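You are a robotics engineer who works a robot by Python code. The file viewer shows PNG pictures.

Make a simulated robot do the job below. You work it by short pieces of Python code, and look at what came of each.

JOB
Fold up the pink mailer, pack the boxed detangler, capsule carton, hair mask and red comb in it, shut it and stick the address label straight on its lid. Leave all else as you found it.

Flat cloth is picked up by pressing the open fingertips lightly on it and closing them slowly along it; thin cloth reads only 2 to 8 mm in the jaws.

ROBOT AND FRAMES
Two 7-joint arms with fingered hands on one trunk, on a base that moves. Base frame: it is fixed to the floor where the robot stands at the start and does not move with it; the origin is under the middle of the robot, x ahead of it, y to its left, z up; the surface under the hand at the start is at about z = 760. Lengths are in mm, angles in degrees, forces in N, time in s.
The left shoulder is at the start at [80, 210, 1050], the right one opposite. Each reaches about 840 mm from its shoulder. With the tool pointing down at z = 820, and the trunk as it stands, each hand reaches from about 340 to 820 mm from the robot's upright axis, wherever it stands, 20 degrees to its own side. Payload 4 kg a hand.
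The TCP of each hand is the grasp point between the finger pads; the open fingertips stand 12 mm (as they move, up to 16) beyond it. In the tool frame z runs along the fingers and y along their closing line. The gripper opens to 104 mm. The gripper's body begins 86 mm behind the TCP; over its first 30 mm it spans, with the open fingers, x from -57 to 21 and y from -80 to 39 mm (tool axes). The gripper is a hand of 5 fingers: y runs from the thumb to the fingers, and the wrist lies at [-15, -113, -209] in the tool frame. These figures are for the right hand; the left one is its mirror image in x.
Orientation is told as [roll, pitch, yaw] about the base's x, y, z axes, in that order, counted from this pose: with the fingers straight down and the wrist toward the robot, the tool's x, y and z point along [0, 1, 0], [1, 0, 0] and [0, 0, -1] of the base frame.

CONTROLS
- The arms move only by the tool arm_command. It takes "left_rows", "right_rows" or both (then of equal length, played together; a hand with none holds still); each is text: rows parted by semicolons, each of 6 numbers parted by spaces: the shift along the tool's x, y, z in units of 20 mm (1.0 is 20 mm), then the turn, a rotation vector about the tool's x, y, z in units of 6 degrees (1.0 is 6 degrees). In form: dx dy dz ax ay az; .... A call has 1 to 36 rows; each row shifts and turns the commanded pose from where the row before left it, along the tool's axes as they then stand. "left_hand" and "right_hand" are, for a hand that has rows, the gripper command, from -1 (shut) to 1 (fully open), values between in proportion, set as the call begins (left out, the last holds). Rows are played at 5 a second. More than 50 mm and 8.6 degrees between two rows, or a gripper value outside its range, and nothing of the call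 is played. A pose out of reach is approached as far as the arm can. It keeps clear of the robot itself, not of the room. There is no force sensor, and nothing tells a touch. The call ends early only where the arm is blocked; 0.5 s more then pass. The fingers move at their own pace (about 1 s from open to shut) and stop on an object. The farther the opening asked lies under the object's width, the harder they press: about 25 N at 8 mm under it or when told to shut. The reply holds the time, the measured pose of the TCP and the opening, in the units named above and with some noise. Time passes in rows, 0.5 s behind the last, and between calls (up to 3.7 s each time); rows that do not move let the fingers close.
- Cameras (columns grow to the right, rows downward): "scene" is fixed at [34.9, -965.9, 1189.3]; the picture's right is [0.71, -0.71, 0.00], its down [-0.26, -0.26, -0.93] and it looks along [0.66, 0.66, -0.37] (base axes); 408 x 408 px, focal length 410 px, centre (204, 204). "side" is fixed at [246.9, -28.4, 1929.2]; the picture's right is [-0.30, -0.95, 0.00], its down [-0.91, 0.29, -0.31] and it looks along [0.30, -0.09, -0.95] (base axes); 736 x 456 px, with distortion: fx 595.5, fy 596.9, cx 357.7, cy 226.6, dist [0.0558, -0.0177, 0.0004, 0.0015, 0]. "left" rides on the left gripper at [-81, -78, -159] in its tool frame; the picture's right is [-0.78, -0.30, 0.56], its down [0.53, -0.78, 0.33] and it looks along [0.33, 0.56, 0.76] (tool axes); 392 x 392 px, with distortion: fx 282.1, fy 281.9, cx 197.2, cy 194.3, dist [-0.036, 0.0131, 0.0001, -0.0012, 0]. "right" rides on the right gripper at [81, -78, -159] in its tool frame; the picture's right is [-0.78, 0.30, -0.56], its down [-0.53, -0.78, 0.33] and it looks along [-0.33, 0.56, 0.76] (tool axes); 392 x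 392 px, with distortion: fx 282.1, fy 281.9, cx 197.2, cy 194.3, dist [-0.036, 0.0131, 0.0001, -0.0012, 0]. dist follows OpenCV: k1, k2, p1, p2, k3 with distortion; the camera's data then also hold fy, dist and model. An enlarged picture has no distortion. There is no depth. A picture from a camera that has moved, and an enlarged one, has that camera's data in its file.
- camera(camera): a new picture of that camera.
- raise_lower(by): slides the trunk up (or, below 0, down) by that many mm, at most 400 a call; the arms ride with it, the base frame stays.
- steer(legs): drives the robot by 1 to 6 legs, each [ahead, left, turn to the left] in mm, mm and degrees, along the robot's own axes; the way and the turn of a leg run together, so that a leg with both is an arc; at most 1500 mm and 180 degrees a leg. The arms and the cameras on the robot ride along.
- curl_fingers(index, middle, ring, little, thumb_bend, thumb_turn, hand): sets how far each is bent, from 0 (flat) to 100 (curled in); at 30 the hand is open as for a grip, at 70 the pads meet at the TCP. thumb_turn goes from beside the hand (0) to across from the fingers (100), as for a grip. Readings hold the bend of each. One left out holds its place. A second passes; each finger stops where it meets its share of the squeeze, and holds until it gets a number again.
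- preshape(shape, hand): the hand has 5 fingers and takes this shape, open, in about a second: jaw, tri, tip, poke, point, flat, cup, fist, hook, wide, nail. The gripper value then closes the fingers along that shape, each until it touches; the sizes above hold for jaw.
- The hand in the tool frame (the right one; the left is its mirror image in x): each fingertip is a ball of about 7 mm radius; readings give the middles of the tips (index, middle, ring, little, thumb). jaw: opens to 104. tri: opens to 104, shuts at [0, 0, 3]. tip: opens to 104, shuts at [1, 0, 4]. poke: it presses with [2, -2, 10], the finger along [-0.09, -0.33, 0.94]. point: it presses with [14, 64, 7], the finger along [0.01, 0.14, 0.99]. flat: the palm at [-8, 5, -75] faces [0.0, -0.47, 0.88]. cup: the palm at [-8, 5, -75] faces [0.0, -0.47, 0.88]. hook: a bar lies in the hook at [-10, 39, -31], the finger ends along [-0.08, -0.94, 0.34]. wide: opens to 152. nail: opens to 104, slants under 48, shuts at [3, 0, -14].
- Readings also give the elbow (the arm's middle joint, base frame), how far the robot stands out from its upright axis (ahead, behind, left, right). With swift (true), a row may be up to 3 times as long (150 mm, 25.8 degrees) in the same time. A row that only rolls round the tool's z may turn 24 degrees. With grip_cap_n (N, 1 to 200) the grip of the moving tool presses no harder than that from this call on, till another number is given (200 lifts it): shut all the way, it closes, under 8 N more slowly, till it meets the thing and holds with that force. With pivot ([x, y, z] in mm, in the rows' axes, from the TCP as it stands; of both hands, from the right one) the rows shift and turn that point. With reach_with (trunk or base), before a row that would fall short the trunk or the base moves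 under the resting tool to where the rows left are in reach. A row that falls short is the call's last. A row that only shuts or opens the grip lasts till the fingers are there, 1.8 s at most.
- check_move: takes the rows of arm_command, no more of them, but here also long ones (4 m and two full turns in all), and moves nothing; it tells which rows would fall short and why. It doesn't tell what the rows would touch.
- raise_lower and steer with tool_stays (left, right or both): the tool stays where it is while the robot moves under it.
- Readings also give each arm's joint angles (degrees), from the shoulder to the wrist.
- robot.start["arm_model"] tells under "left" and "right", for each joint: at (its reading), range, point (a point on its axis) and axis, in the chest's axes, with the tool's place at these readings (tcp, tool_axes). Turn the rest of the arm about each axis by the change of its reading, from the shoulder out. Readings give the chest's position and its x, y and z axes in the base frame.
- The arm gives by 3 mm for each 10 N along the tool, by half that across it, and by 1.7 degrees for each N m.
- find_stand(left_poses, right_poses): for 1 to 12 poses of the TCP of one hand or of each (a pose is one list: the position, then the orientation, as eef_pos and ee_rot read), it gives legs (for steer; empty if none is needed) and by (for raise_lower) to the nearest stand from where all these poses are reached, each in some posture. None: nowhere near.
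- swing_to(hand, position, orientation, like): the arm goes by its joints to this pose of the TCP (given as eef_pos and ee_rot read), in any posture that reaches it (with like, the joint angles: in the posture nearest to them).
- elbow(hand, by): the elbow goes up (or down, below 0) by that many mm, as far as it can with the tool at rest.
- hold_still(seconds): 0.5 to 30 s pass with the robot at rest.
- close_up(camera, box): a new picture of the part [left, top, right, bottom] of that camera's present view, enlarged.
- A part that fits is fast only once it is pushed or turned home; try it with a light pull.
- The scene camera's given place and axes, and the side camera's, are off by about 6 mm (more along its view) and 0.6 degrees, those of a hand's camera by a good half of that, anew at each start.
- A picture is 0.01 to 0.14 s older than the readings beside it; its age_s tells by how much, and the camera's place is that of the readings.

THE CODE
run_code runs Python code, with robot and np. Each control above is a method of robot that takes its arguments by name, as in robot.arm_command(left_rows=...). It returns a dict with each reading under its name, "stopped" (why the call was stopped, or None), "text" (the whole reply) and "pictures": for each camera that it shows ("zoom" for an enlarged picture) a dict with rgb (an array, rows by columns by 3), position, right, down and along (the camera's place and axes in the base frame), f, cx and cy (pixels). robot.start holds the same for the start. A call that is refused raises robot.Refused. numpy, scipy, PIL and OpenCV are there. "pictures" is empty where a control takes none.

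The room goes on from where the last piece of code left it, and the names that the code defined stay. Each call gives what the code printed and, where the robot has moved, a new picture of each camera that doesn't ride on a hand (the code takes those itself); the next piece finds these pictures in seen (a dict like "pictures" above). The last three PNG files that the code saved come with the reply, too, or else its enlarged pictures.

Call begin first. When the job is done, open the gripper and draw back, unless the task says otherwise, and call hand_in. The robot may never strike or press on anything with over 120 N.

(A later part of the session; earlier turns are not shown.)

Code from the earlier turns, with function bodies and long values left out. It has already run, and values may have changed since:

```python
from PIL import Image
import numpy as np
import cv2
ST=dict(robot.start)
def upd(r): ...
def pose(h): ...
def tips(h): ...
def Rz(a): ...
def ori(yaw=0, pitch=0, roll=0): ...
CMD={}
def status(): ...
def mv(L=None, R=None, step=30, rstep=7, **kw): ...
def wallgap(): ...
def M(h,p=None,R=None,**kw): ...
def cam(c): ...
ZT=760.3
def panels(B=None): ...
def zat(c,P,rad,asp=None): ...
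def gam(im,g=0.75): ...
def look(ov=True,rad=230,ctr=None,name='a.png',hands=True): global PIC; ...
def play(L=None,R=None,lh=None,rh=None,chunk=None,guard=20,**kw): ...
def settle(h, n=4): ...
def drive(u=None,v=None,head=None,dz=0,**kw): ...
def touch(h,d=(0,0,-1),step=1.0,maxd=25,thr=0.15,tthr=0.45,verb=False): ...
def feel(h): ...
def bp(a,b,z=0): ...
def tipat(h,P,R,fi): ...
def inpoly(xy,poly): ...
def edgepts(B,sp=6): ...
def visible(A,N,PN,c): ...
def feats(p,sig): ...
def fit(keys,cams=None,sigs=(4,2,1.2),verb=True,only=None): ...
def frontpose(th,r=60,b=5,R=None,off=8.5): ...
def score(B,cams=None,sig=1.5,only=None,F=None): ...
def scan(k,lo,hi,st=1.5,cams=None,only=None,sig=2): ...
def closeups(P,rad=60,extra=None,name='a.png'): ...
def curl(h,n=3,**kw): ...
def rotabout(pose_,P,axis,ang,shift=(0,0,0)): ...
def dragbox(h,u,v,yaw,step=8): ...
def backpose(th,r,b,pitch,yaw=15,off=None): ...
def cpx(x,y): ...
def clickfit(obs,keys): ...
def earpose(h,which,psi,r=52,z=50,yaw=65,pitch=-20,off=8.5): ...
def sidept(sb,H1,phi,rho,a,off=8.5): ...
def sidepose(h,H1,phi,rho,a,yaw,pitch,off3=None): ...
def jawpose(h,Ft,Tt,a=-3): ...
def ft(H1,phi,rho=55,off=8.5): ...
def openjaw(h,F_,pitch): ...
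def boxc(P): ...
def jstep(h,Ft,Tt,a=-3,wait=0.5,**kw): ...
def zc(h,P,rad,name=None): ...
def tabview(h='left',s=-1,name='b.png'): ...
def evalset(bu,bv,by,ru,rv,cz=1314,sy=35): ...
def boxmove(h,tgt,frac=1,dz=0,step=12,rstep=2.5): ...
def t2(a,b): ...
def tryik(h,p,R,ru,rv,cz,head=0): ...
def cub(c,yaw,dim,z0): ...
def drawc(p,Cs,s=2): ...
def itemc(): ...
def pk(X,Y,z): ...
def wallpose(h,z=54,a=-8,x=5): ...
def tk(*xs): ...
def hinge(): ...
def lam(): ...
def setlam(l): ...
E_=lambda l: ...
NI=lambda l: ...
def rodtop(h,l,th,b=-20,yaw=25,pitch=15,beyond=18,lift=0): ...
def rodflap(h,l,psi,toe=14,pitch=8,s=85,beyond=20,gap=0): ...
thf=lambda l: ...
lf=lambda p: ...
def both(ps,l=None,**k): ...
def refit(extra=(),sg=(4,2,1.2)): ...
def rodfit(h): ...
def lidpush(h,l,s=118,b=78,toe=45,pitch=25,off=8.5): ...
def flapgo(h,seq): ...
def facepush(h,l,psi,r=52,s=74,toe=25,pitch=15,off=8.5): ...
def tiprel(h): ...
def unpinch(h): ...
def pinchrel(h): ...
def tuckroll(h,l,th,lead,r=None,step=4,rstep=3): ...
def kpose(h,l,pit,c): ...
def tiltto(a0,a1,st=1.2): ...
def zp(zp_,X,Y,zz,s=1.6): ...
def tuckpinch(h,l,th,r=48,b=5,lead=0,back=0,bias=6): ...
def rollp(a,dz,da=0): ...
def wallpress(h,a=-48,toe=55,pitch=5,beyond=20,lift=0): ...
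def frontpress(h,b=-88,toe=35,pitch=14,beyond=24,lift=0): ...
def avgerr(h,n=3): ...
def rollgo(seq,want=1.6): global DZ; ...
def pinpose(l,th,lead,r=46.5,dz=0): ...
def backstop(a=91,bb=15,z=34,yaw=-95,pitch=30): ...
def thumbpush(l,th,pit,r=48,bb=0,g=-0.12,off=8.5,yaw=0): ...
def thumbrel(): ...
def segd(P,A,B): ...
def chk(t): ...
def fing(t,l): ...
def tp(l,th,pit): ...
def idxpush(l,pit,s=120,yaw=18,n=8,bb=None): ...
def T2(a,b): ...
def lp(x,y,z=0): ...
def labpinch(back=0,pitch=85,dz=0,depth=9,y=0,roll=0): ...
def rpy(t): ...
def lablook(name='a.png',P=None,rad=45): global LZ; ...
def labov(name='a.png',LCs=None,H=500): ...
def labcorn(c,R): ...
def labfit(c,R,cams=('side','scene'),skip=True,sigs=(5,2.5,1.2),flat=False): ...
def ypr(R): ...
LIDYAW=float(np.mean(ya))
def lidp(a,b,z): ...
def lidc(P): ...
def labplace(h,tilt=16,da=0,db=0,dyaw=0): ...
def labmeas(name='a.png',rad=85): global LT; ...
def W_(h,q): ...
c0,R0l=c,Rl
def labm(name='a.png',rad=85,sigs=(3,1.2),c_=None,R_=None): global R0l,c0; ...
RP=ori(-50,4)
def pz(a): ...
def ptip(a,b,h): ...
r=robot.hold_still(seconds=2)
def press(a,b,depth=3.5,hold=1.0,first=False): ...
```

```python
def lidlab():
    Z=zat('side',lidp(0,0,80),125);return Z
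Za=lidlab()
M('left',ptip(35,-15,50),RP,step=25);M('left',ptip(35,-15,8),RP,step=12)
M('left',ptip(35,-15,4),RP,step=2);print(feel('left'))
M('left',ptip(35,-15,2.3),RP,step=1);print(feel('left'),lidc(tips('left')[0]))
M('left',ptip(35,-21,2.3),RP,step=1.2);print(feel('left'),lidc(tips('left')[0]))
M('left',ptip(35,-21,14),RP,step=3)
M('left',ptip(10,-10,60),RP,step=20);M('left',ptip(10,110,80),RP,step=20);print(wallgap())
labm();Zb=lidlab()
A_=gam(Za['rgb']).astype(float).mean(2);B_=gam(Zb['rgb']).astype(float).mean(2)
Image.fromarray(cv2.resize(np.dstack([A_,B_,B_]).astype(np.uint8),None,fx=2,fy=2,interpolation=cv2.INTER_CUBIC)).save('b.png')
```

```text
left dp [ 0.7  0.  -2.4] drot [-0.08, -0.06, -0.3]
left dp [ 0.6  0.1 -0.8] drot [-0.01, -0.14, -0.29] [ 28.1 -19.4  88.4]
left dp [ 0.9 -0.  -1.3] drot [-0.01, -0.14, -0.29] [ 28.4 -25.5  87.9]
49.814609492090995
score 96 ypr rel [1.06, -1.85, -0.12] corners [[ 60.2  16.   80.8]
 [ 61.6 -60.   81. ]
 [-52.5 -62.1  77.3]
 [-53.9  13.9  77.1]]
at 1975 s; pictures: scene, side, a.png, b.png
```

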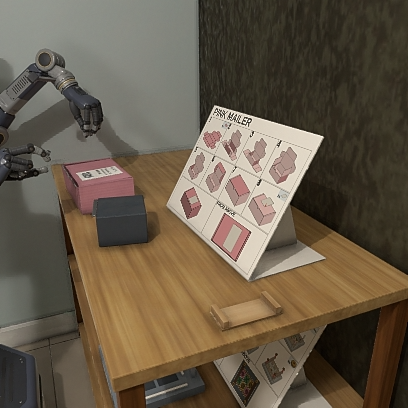

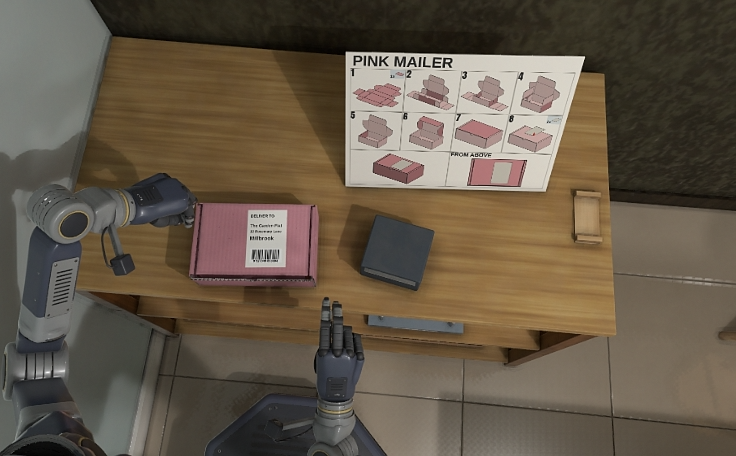

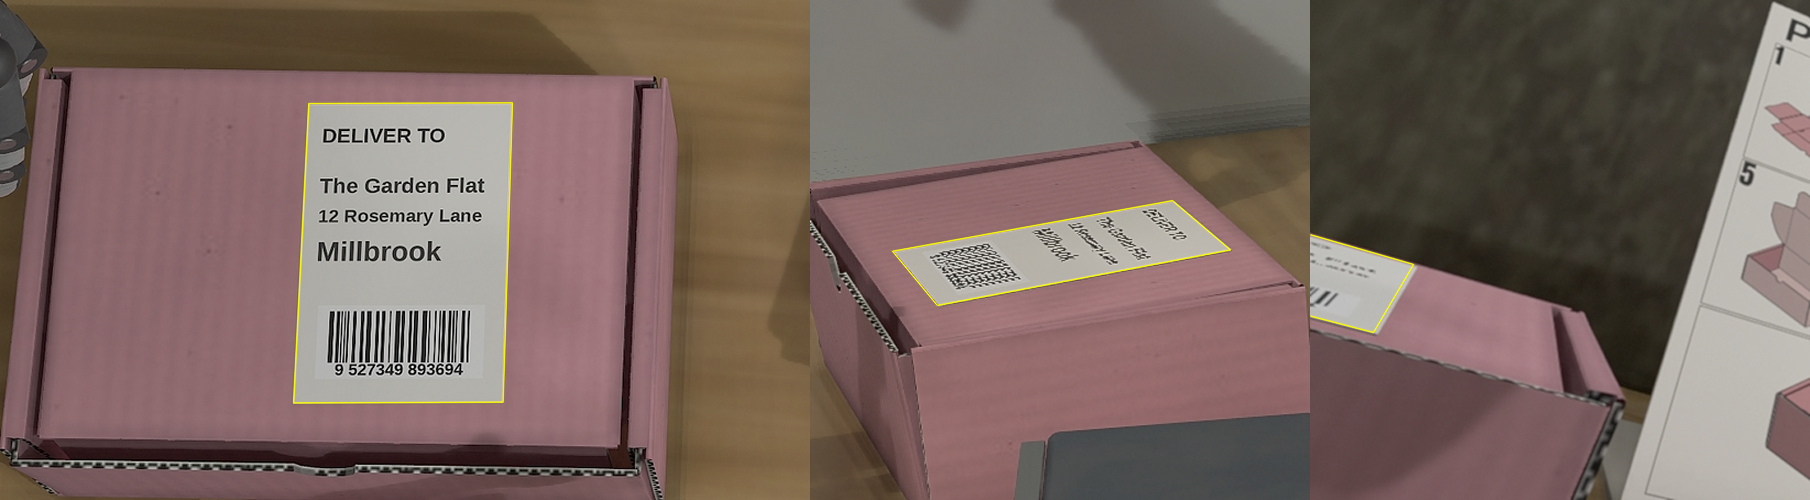

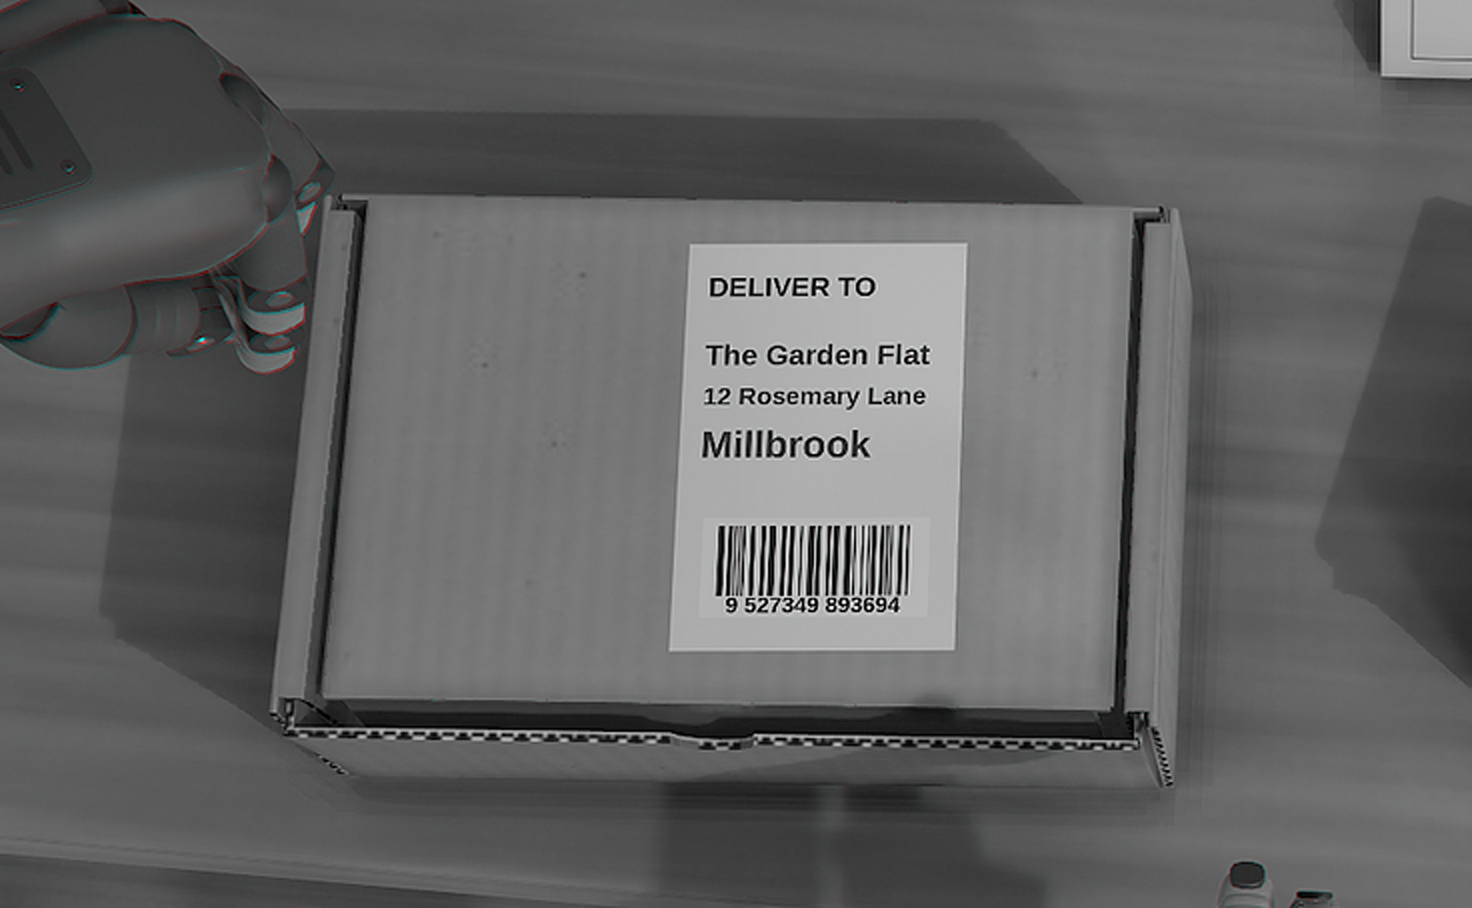

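```python
M('left',ptip(35,-15,50),RP,step=25);M('left',ptip(35,-15,8),RP,step=12)
M('left',ptip(35,-15,3),RP,step=2);print(feel('left'))
M('left',ptip(35,-15,0.3),RP,step=1);print(feel('left'),lidc(tips('left')[0]))
M('left',ptip(35,-21,0.3),RP,step=1.2);print(feel('left'),lidc(tips('left')[0]))
M('left',ptip(35,-21,14),RP,step=3)
M('left',ptip(10,-10,60),RP,step=20);M('left',ptip(10,110,80),RP,step=20);print(wallgap())
labm();Zb=lidlab()
B_=gam(Zb['rgb']).astype(float).mean(2)
Image.fromarray(cv2.resize(np.dstack([A_,B_,B_]).astype(np.uint8),None,fx=2,fy=2,interpolation=cv2.INTER_CUBIC)).save('b.png')
```

```text
left dp [ 1.4 -1.3 -1.8] drot [0.06, -0.08, -0.29]
left dp [ 1.5 -1.6  0.6] drot [-0.1, -0.35, -0.09] [ 27.4 -20.   87.2]
left dp [1.2 2.3 0.3] drot [0.05, -0.22, -0.29] [ 27.4 -22.   86.9]
50.088168148563
score 96 ypr rel [1.06, -1.86, -0.14] corners [[ 60.2  16.   80.8]
 [ 61.6 -60.   81. ]
 [-52.5 -62.1  77.2]
 [-53.9  13.9  77. ]]
at 1989 s; pictures: scene, side, a.png, b.png
```

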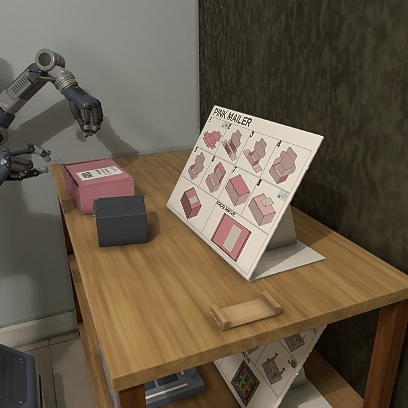

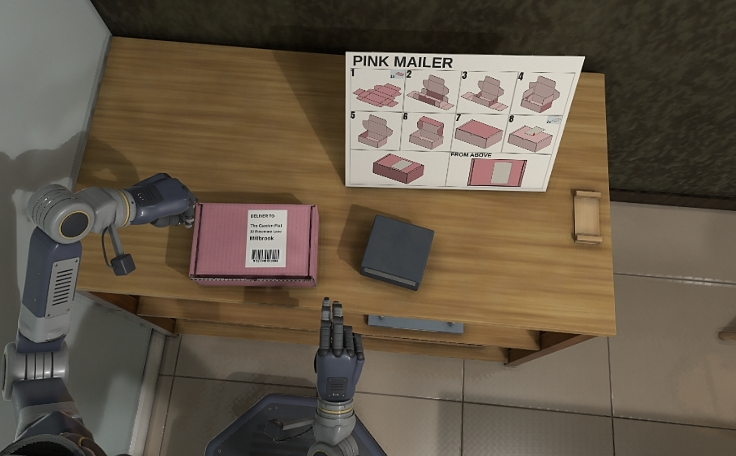

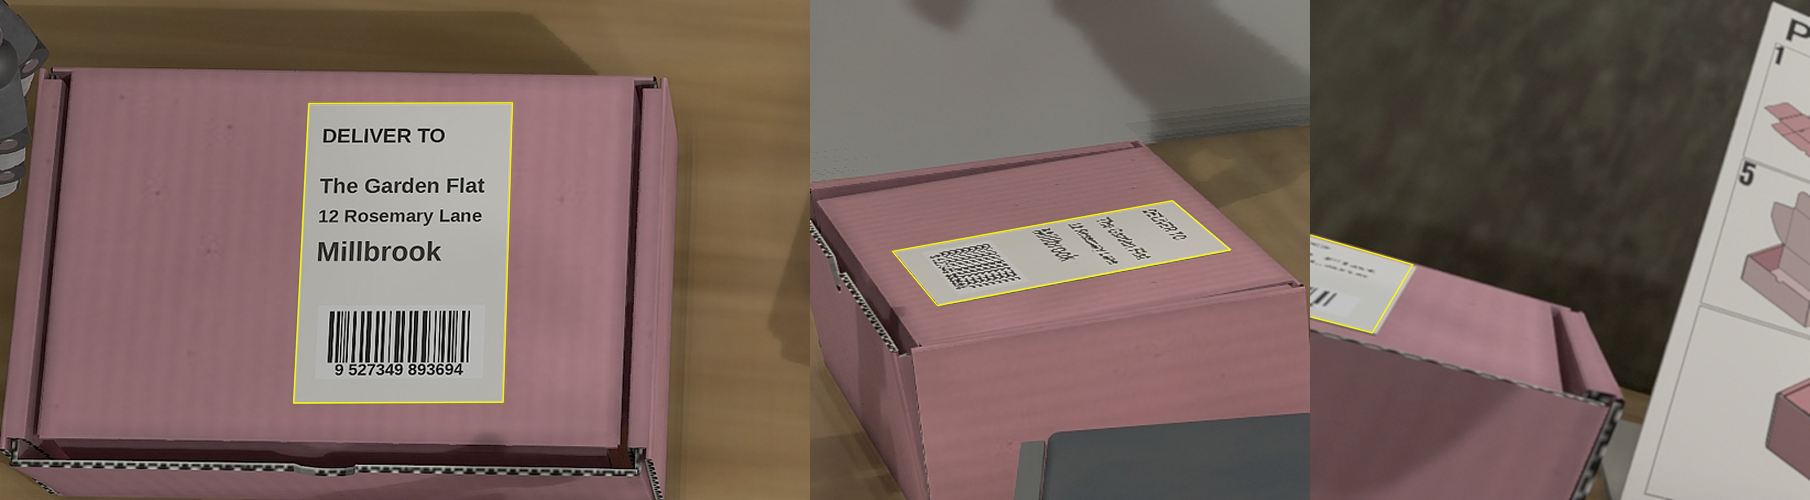

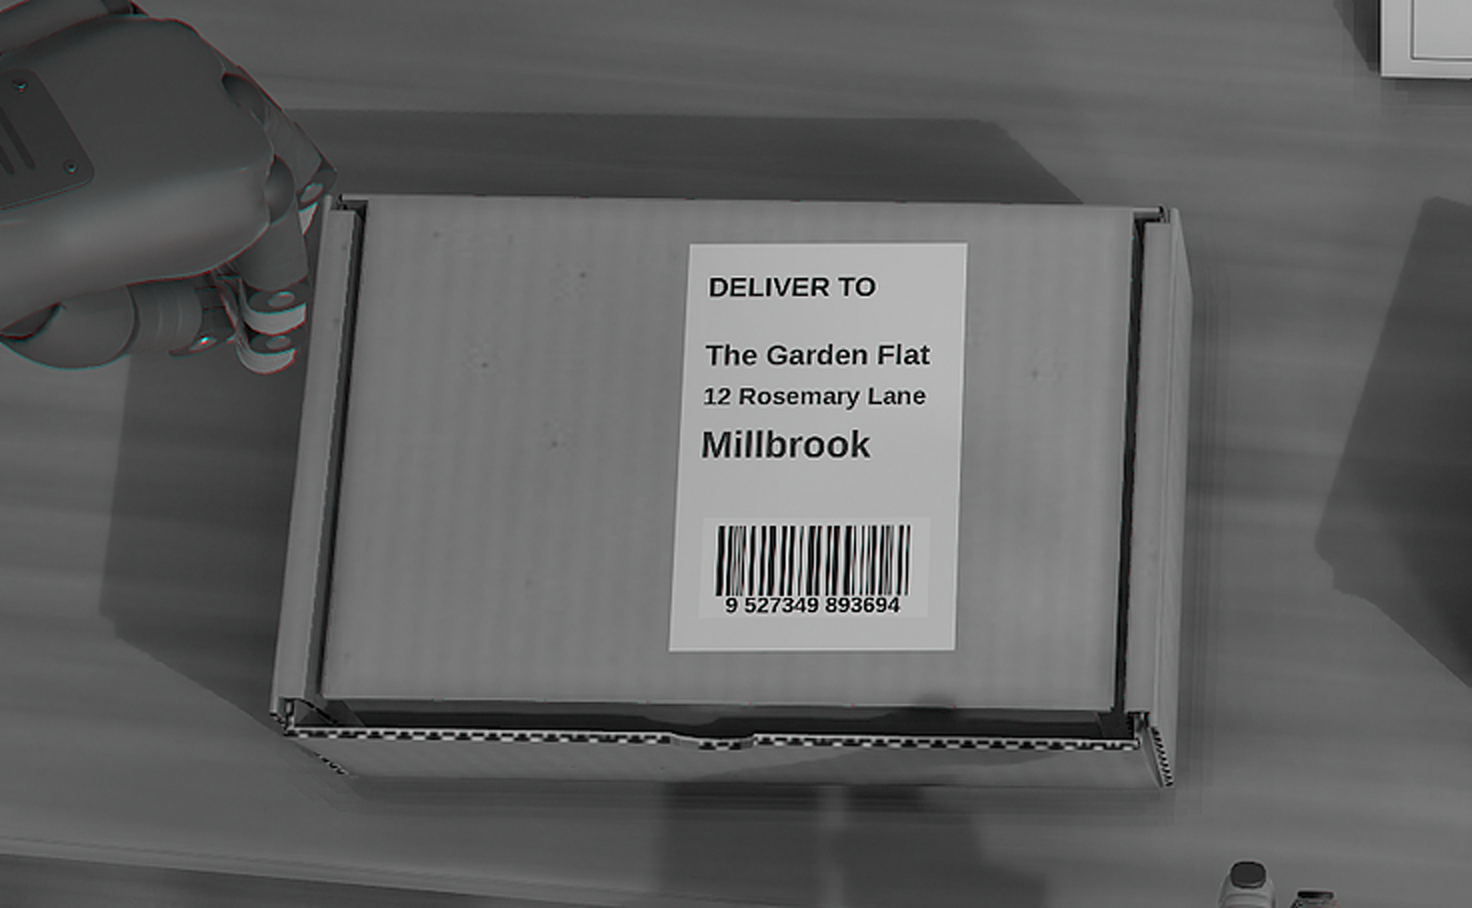

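```python
M('left',ptip(4,-10,50),RP,step=25);M('left',ptip(4,-30,8),RP,step=12)
M('left',ptip(4,-30,3),RP,step=2);print(feel('left'))
M('left',ptip(4,-30,0.6),RP,step=1);print(feel('left'),lidc(tips('left')[0]))
for b in (-25,-20,-15):
    M('left',ptip(4,b,0.6),RP,step=1.3);print(feel('left'),lidc(tips('left')[0]))
M('left',ptip(4,-15,14),RP,step=3)
M('left',ptip(10,-10,60),RP,step=20);M('left',ptip(10,110,80),RP,step=20);print(wallgap())
labm(sigs=(6,3,1.2));Zb=lidlab()
B_=gam(Zb['rgb']).astype(float).mean(2)
Image.fromarray(cv2.resize(np.dstack([A_,B_,B_]).astype(np.uint8),None,fx=2,fy=2,interpolation=cv2.INTER_CUBIC)).save('b.png')
```

```text
left dp [ 1.3 -0.2 -1.6] drot [-0.01, -0.14, -0.29]
left dp [ 1.4 -0.5  0.5] drot [-0.1, -0.35, -0.29] [ -3.7 -33.9  86.4]
left dp [ 1.4 -2.9  0.6] drot [-0.45, -0.24, -0.31] [ -3.2 -32.1  87.2]
left dp [ 1.4 -2.   1.2] drot [-0.29, -0.12, -0.41] [ -3.1 -26.3  87.8]
left dp [ 0.1 -4.4  0.6] drot [-0.29, -0.12, -0.41] [ -4.6 -23.5  87.2]
51.38842683265216
score 96 ypr rel [1.06, -1.85, -0.11] corners [[ 60.2  16.   80.8]
 [ 61.6 -60.   80.9]
 [-52.5 -62.1  77.3]
 [-53.9  13.9  77.1]]
at 2006 s; pictures: scene, side, a.png, b.png
```

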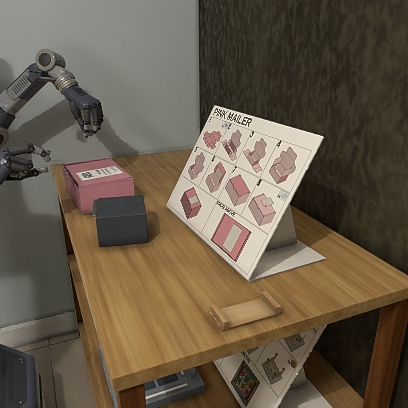

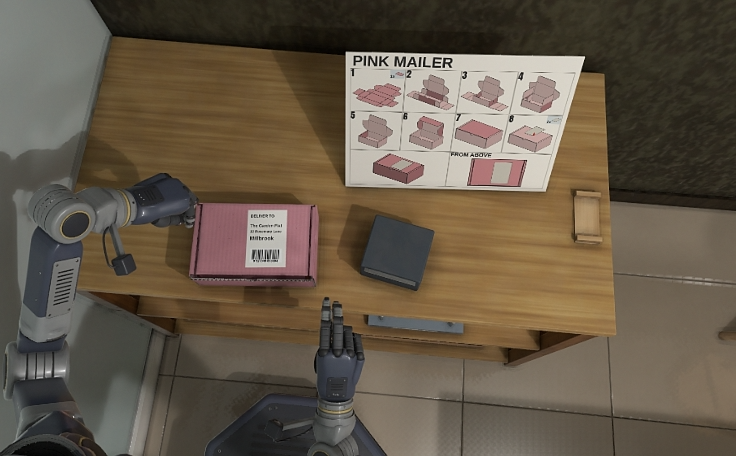

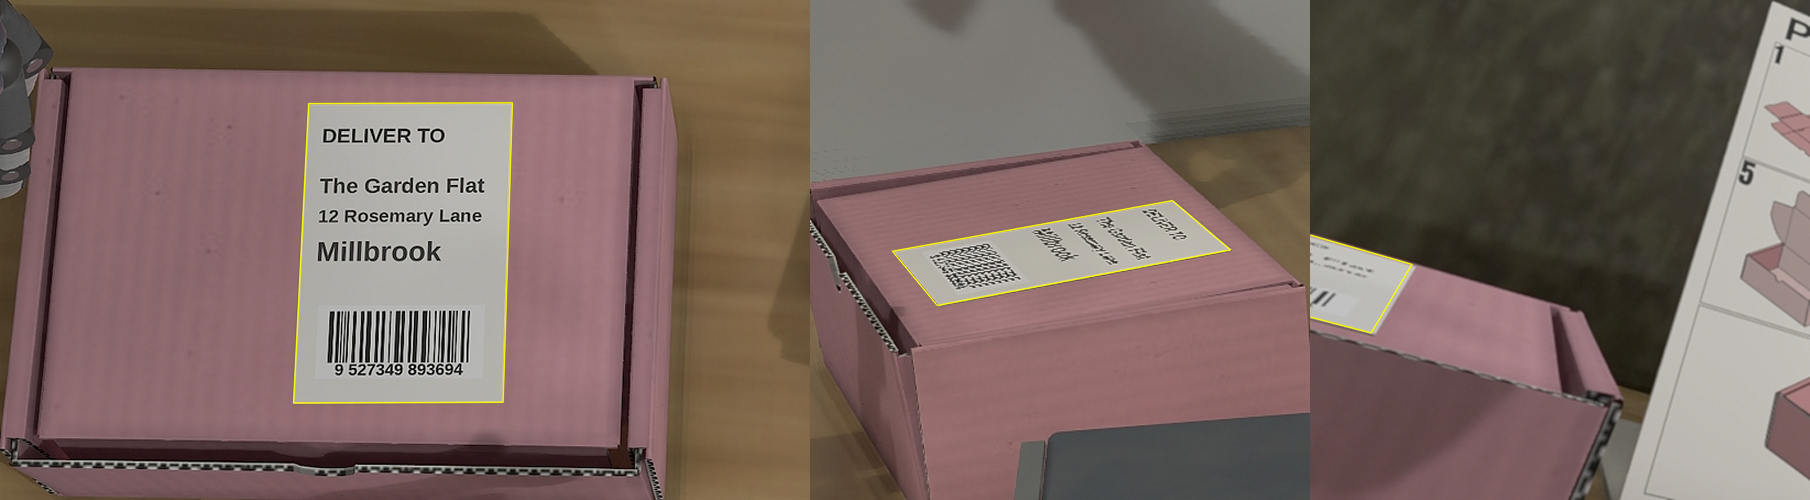

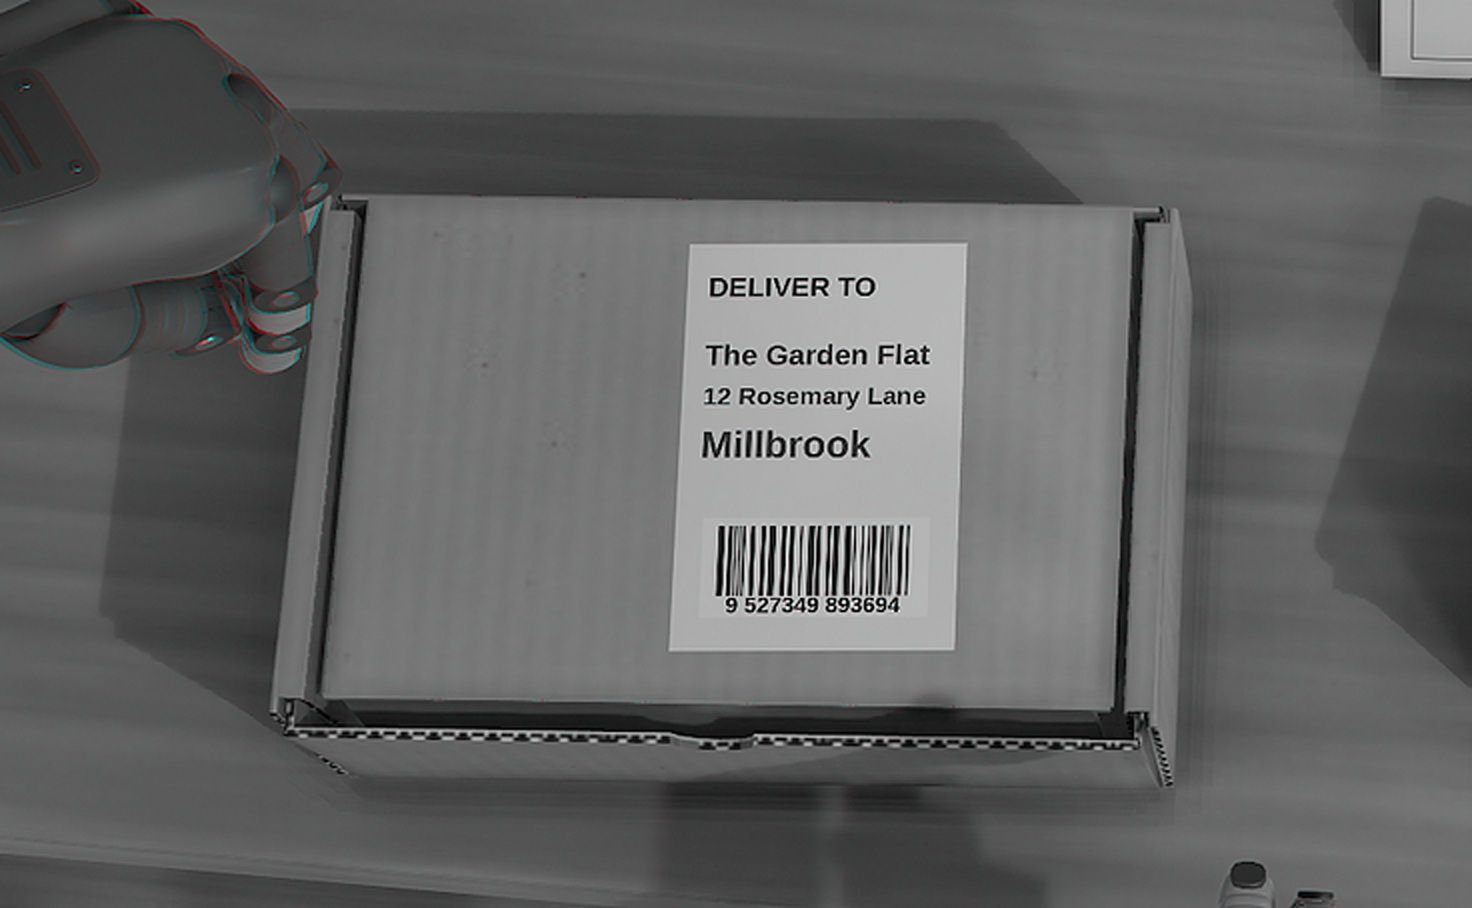

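```python
look()
print(fit(['u','v','yaw','lid','B','F'],sigs=(2,1.2)))
```

```text
{'u': 552.0, 'v': 295.4, 'yaw': 5.4, 'lid': 91.0, 'B': 90.7, 'F': 87.6} score 1418
None
at 2006 s; pictures: a.png
```

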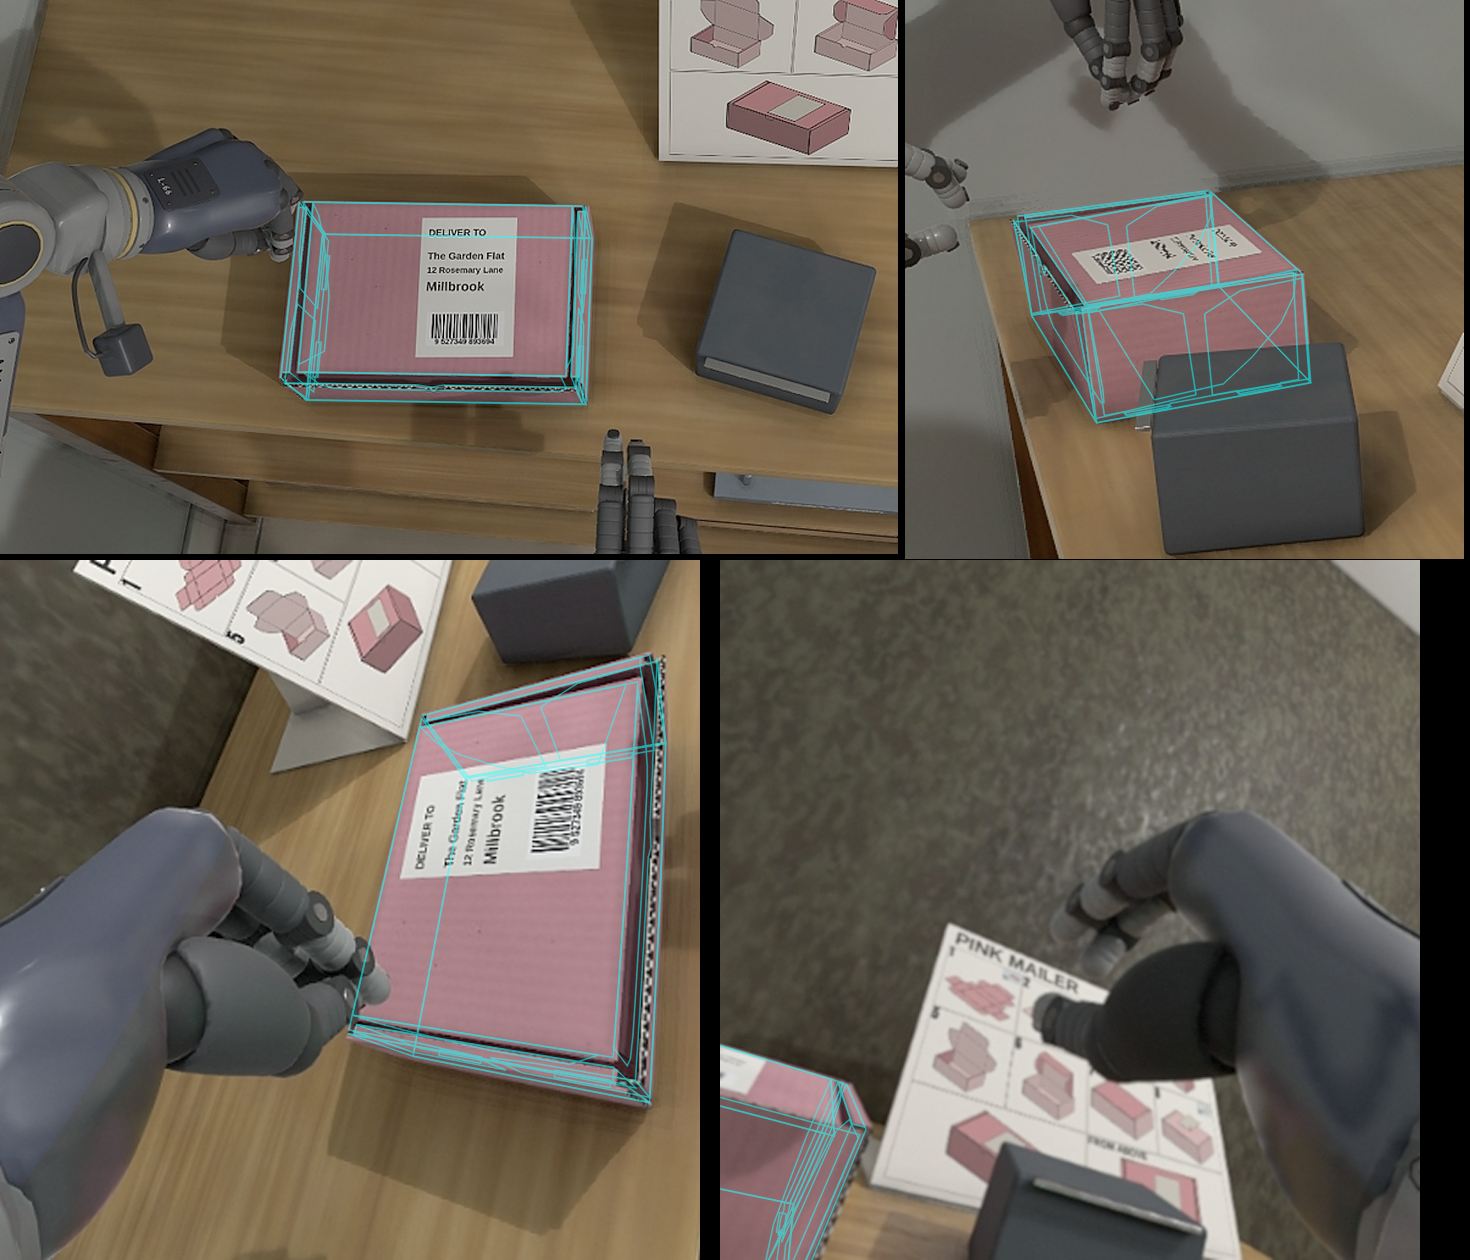

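```python
M('left',np.array([500,375,1000.]),ori(-30,20),step=20,rstep=5);print(wallgap())
M('right',CMD['right'][0]+np.array([-10,-60,70]),step=20)
r=robot.preshape(shape='jaw',hand='right');upd(r)
mv(L=(None,None),R=(None,None),lh=1,rh=1)
r=robot.hold_still(seconds=8);upd(r)
status();print(wallgap())
s0=robot.start['pictures']
s1={k:robot.camera(camera=k)['pictures'][k] for k in ('side','scene')}
Image.fromarray(np.vstack([np.hstack([s0['side']['rgb'],cv2.resize(s0['scene']['rgb'],(456,456))]),np.hstack([s1['side']['rgb'],cv2.resize(s1['scene']['rgb'],(456,456))])])).resize((1788,1368),Image.BICUBIC).save('b.png')
labm()
```

```text
65.36726059853072
left p [501.6 372.5 996.1] err [ 1.6 -2.5 -3.9] 0.3 elb [242.6 583.7 895. ] q [ 50  44 -42 127  54 -91   4] gap 96.3
right p [402.8  72.3 984. ] err [ 0.3 -0.7  0.7] 0.1 elb [ -29.8 -175.2  944.2] q [-49 -49   3 130  53  54 -49] gap 98.0
64.79592304820437
Traceback (most recent call last):
  File "code233", line 13, in lablook
    LZ=dict(side=zat('side',P,rad*1.1),scene=zat('scene',P,rad*1.2),right=zc('right',P,rad))
                                                                          ~~^^^^^^^^^^^^^^^
  File "code82", line 5, in zc
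    z=zoom(h,[max(0,px[0]-r),max(0,px[1]-r),min(392,px[0]+r),min(392,px[1]+r)]);return z
  File "code20", line 4, in zoom
    def zoom(c,box): p=corr(_zoom0(c,box),CX[c]);p['name']=c;return p
                            ~~~~~~^^^^^^^
  File "code12", line 3, in zoom
    def zoom(c,box): return robot.close_up(camera=c,box=[float(b) for b in box])['pictures']['zoom']
                            ~~~~~~~~~~~~~~^^^^^^^^^^^^^^^^^^^^^^^^^^^^^^^^^^^^^^
Refused: -88.57534180573165 is not a number from 0 to 392
at 2028 s; pictures: scene, side, b.png
```

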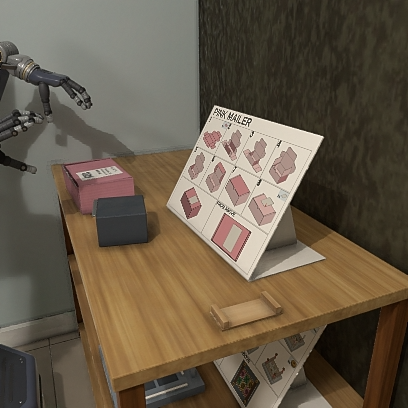

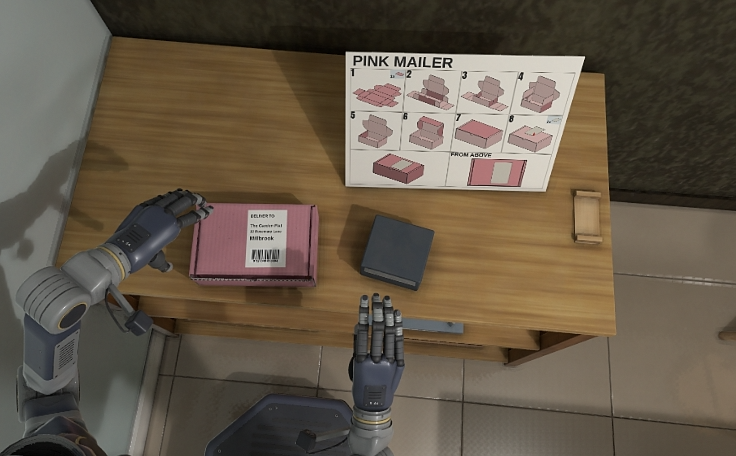

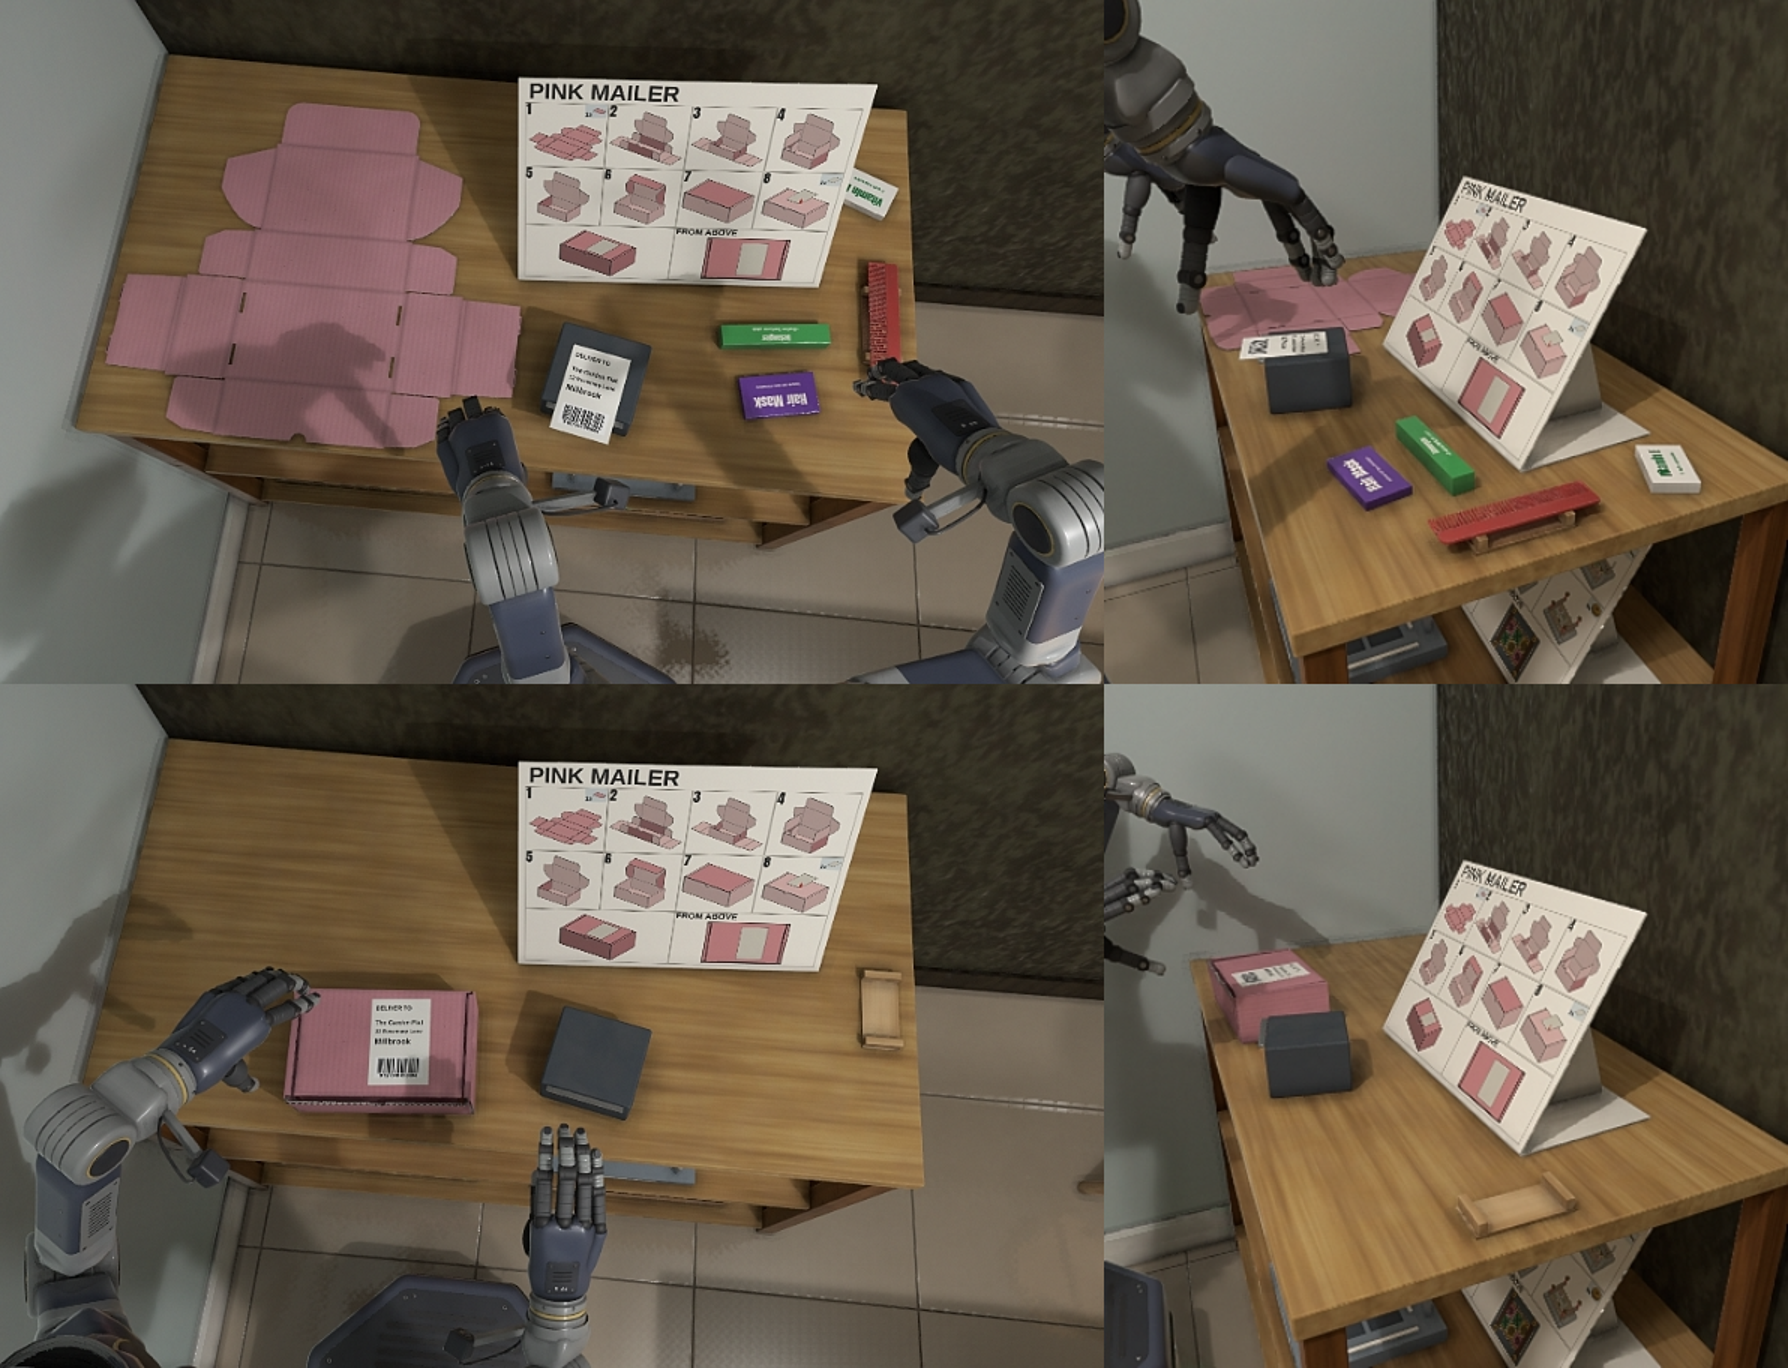

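```python
LZ=dict(side=zat('side',c0,120),scene=zat('scene',c0,130))
c1,R1,sc=labfit(c0,R0l,sigs=(3,1.2));print(sc,ypr(Rz(-LIDYAW)@R1),np.array([lidc(x) for x in labcorn(c1,R1)]))
ims=[cv2.resize(gam(z['rgb']),(int(650*z['rgb'].shape[1]/z['rgb'].shape[0]),650),interpolation=cv2.INTER_CUBIC) for z in LZ.values()]
Image.fromarray(np.hstack(ims)).save('a.png')
print(min(t[2] for t in tips('left'))-ZT,min(t[2] for t in tips('right'))-ZT)
```

```text
92.96082305908203 [1.0, -1.9, -0.17] [[ 60.2  16.   80.9]
 [ 61.5 -60.   81.1]
 [-52.6 -62.   77.3]
 [-53.9  14.   77.1]]
214.26584723521592 166.28582216600716
at 2030 s; pictures: a.png
```

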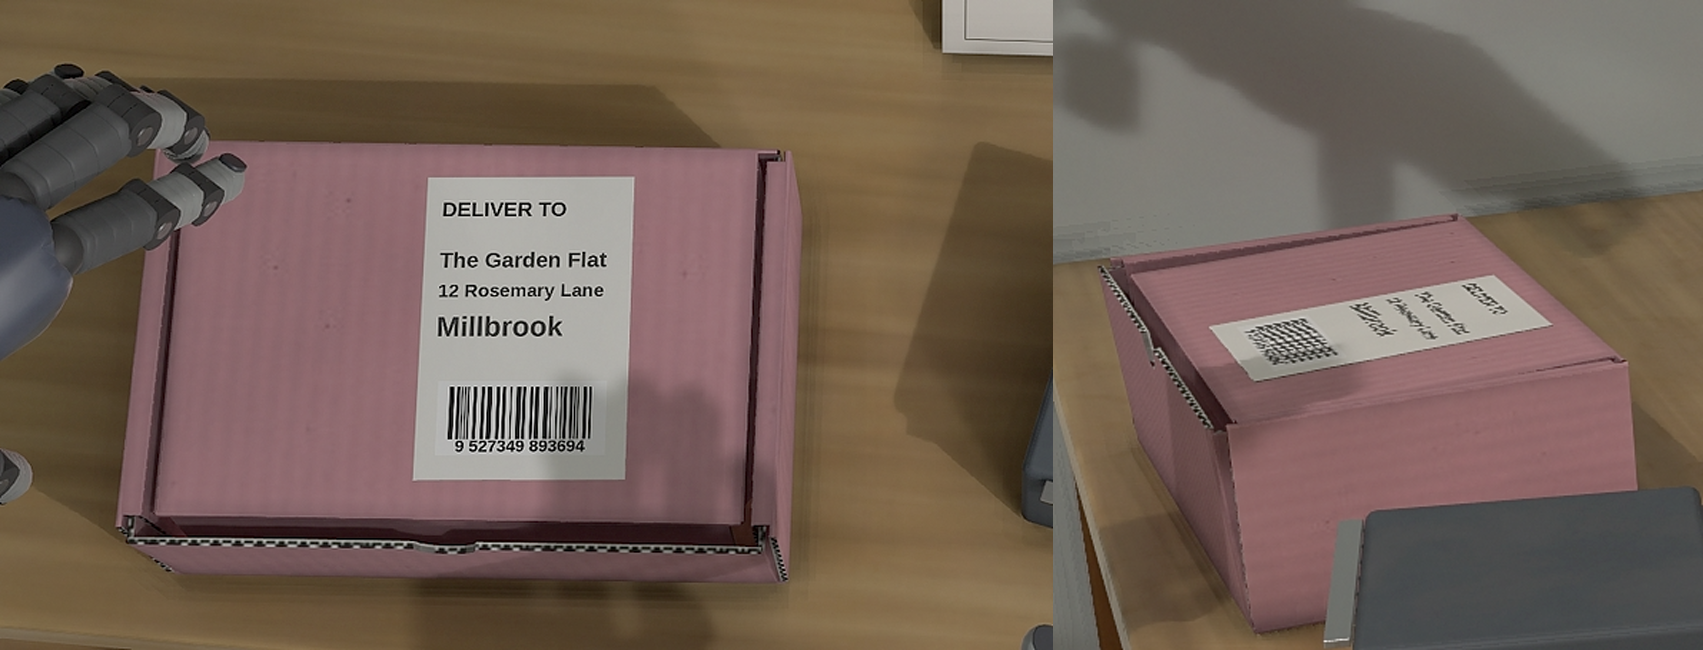

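Request:
hand_in()

```text
Handed in.
```

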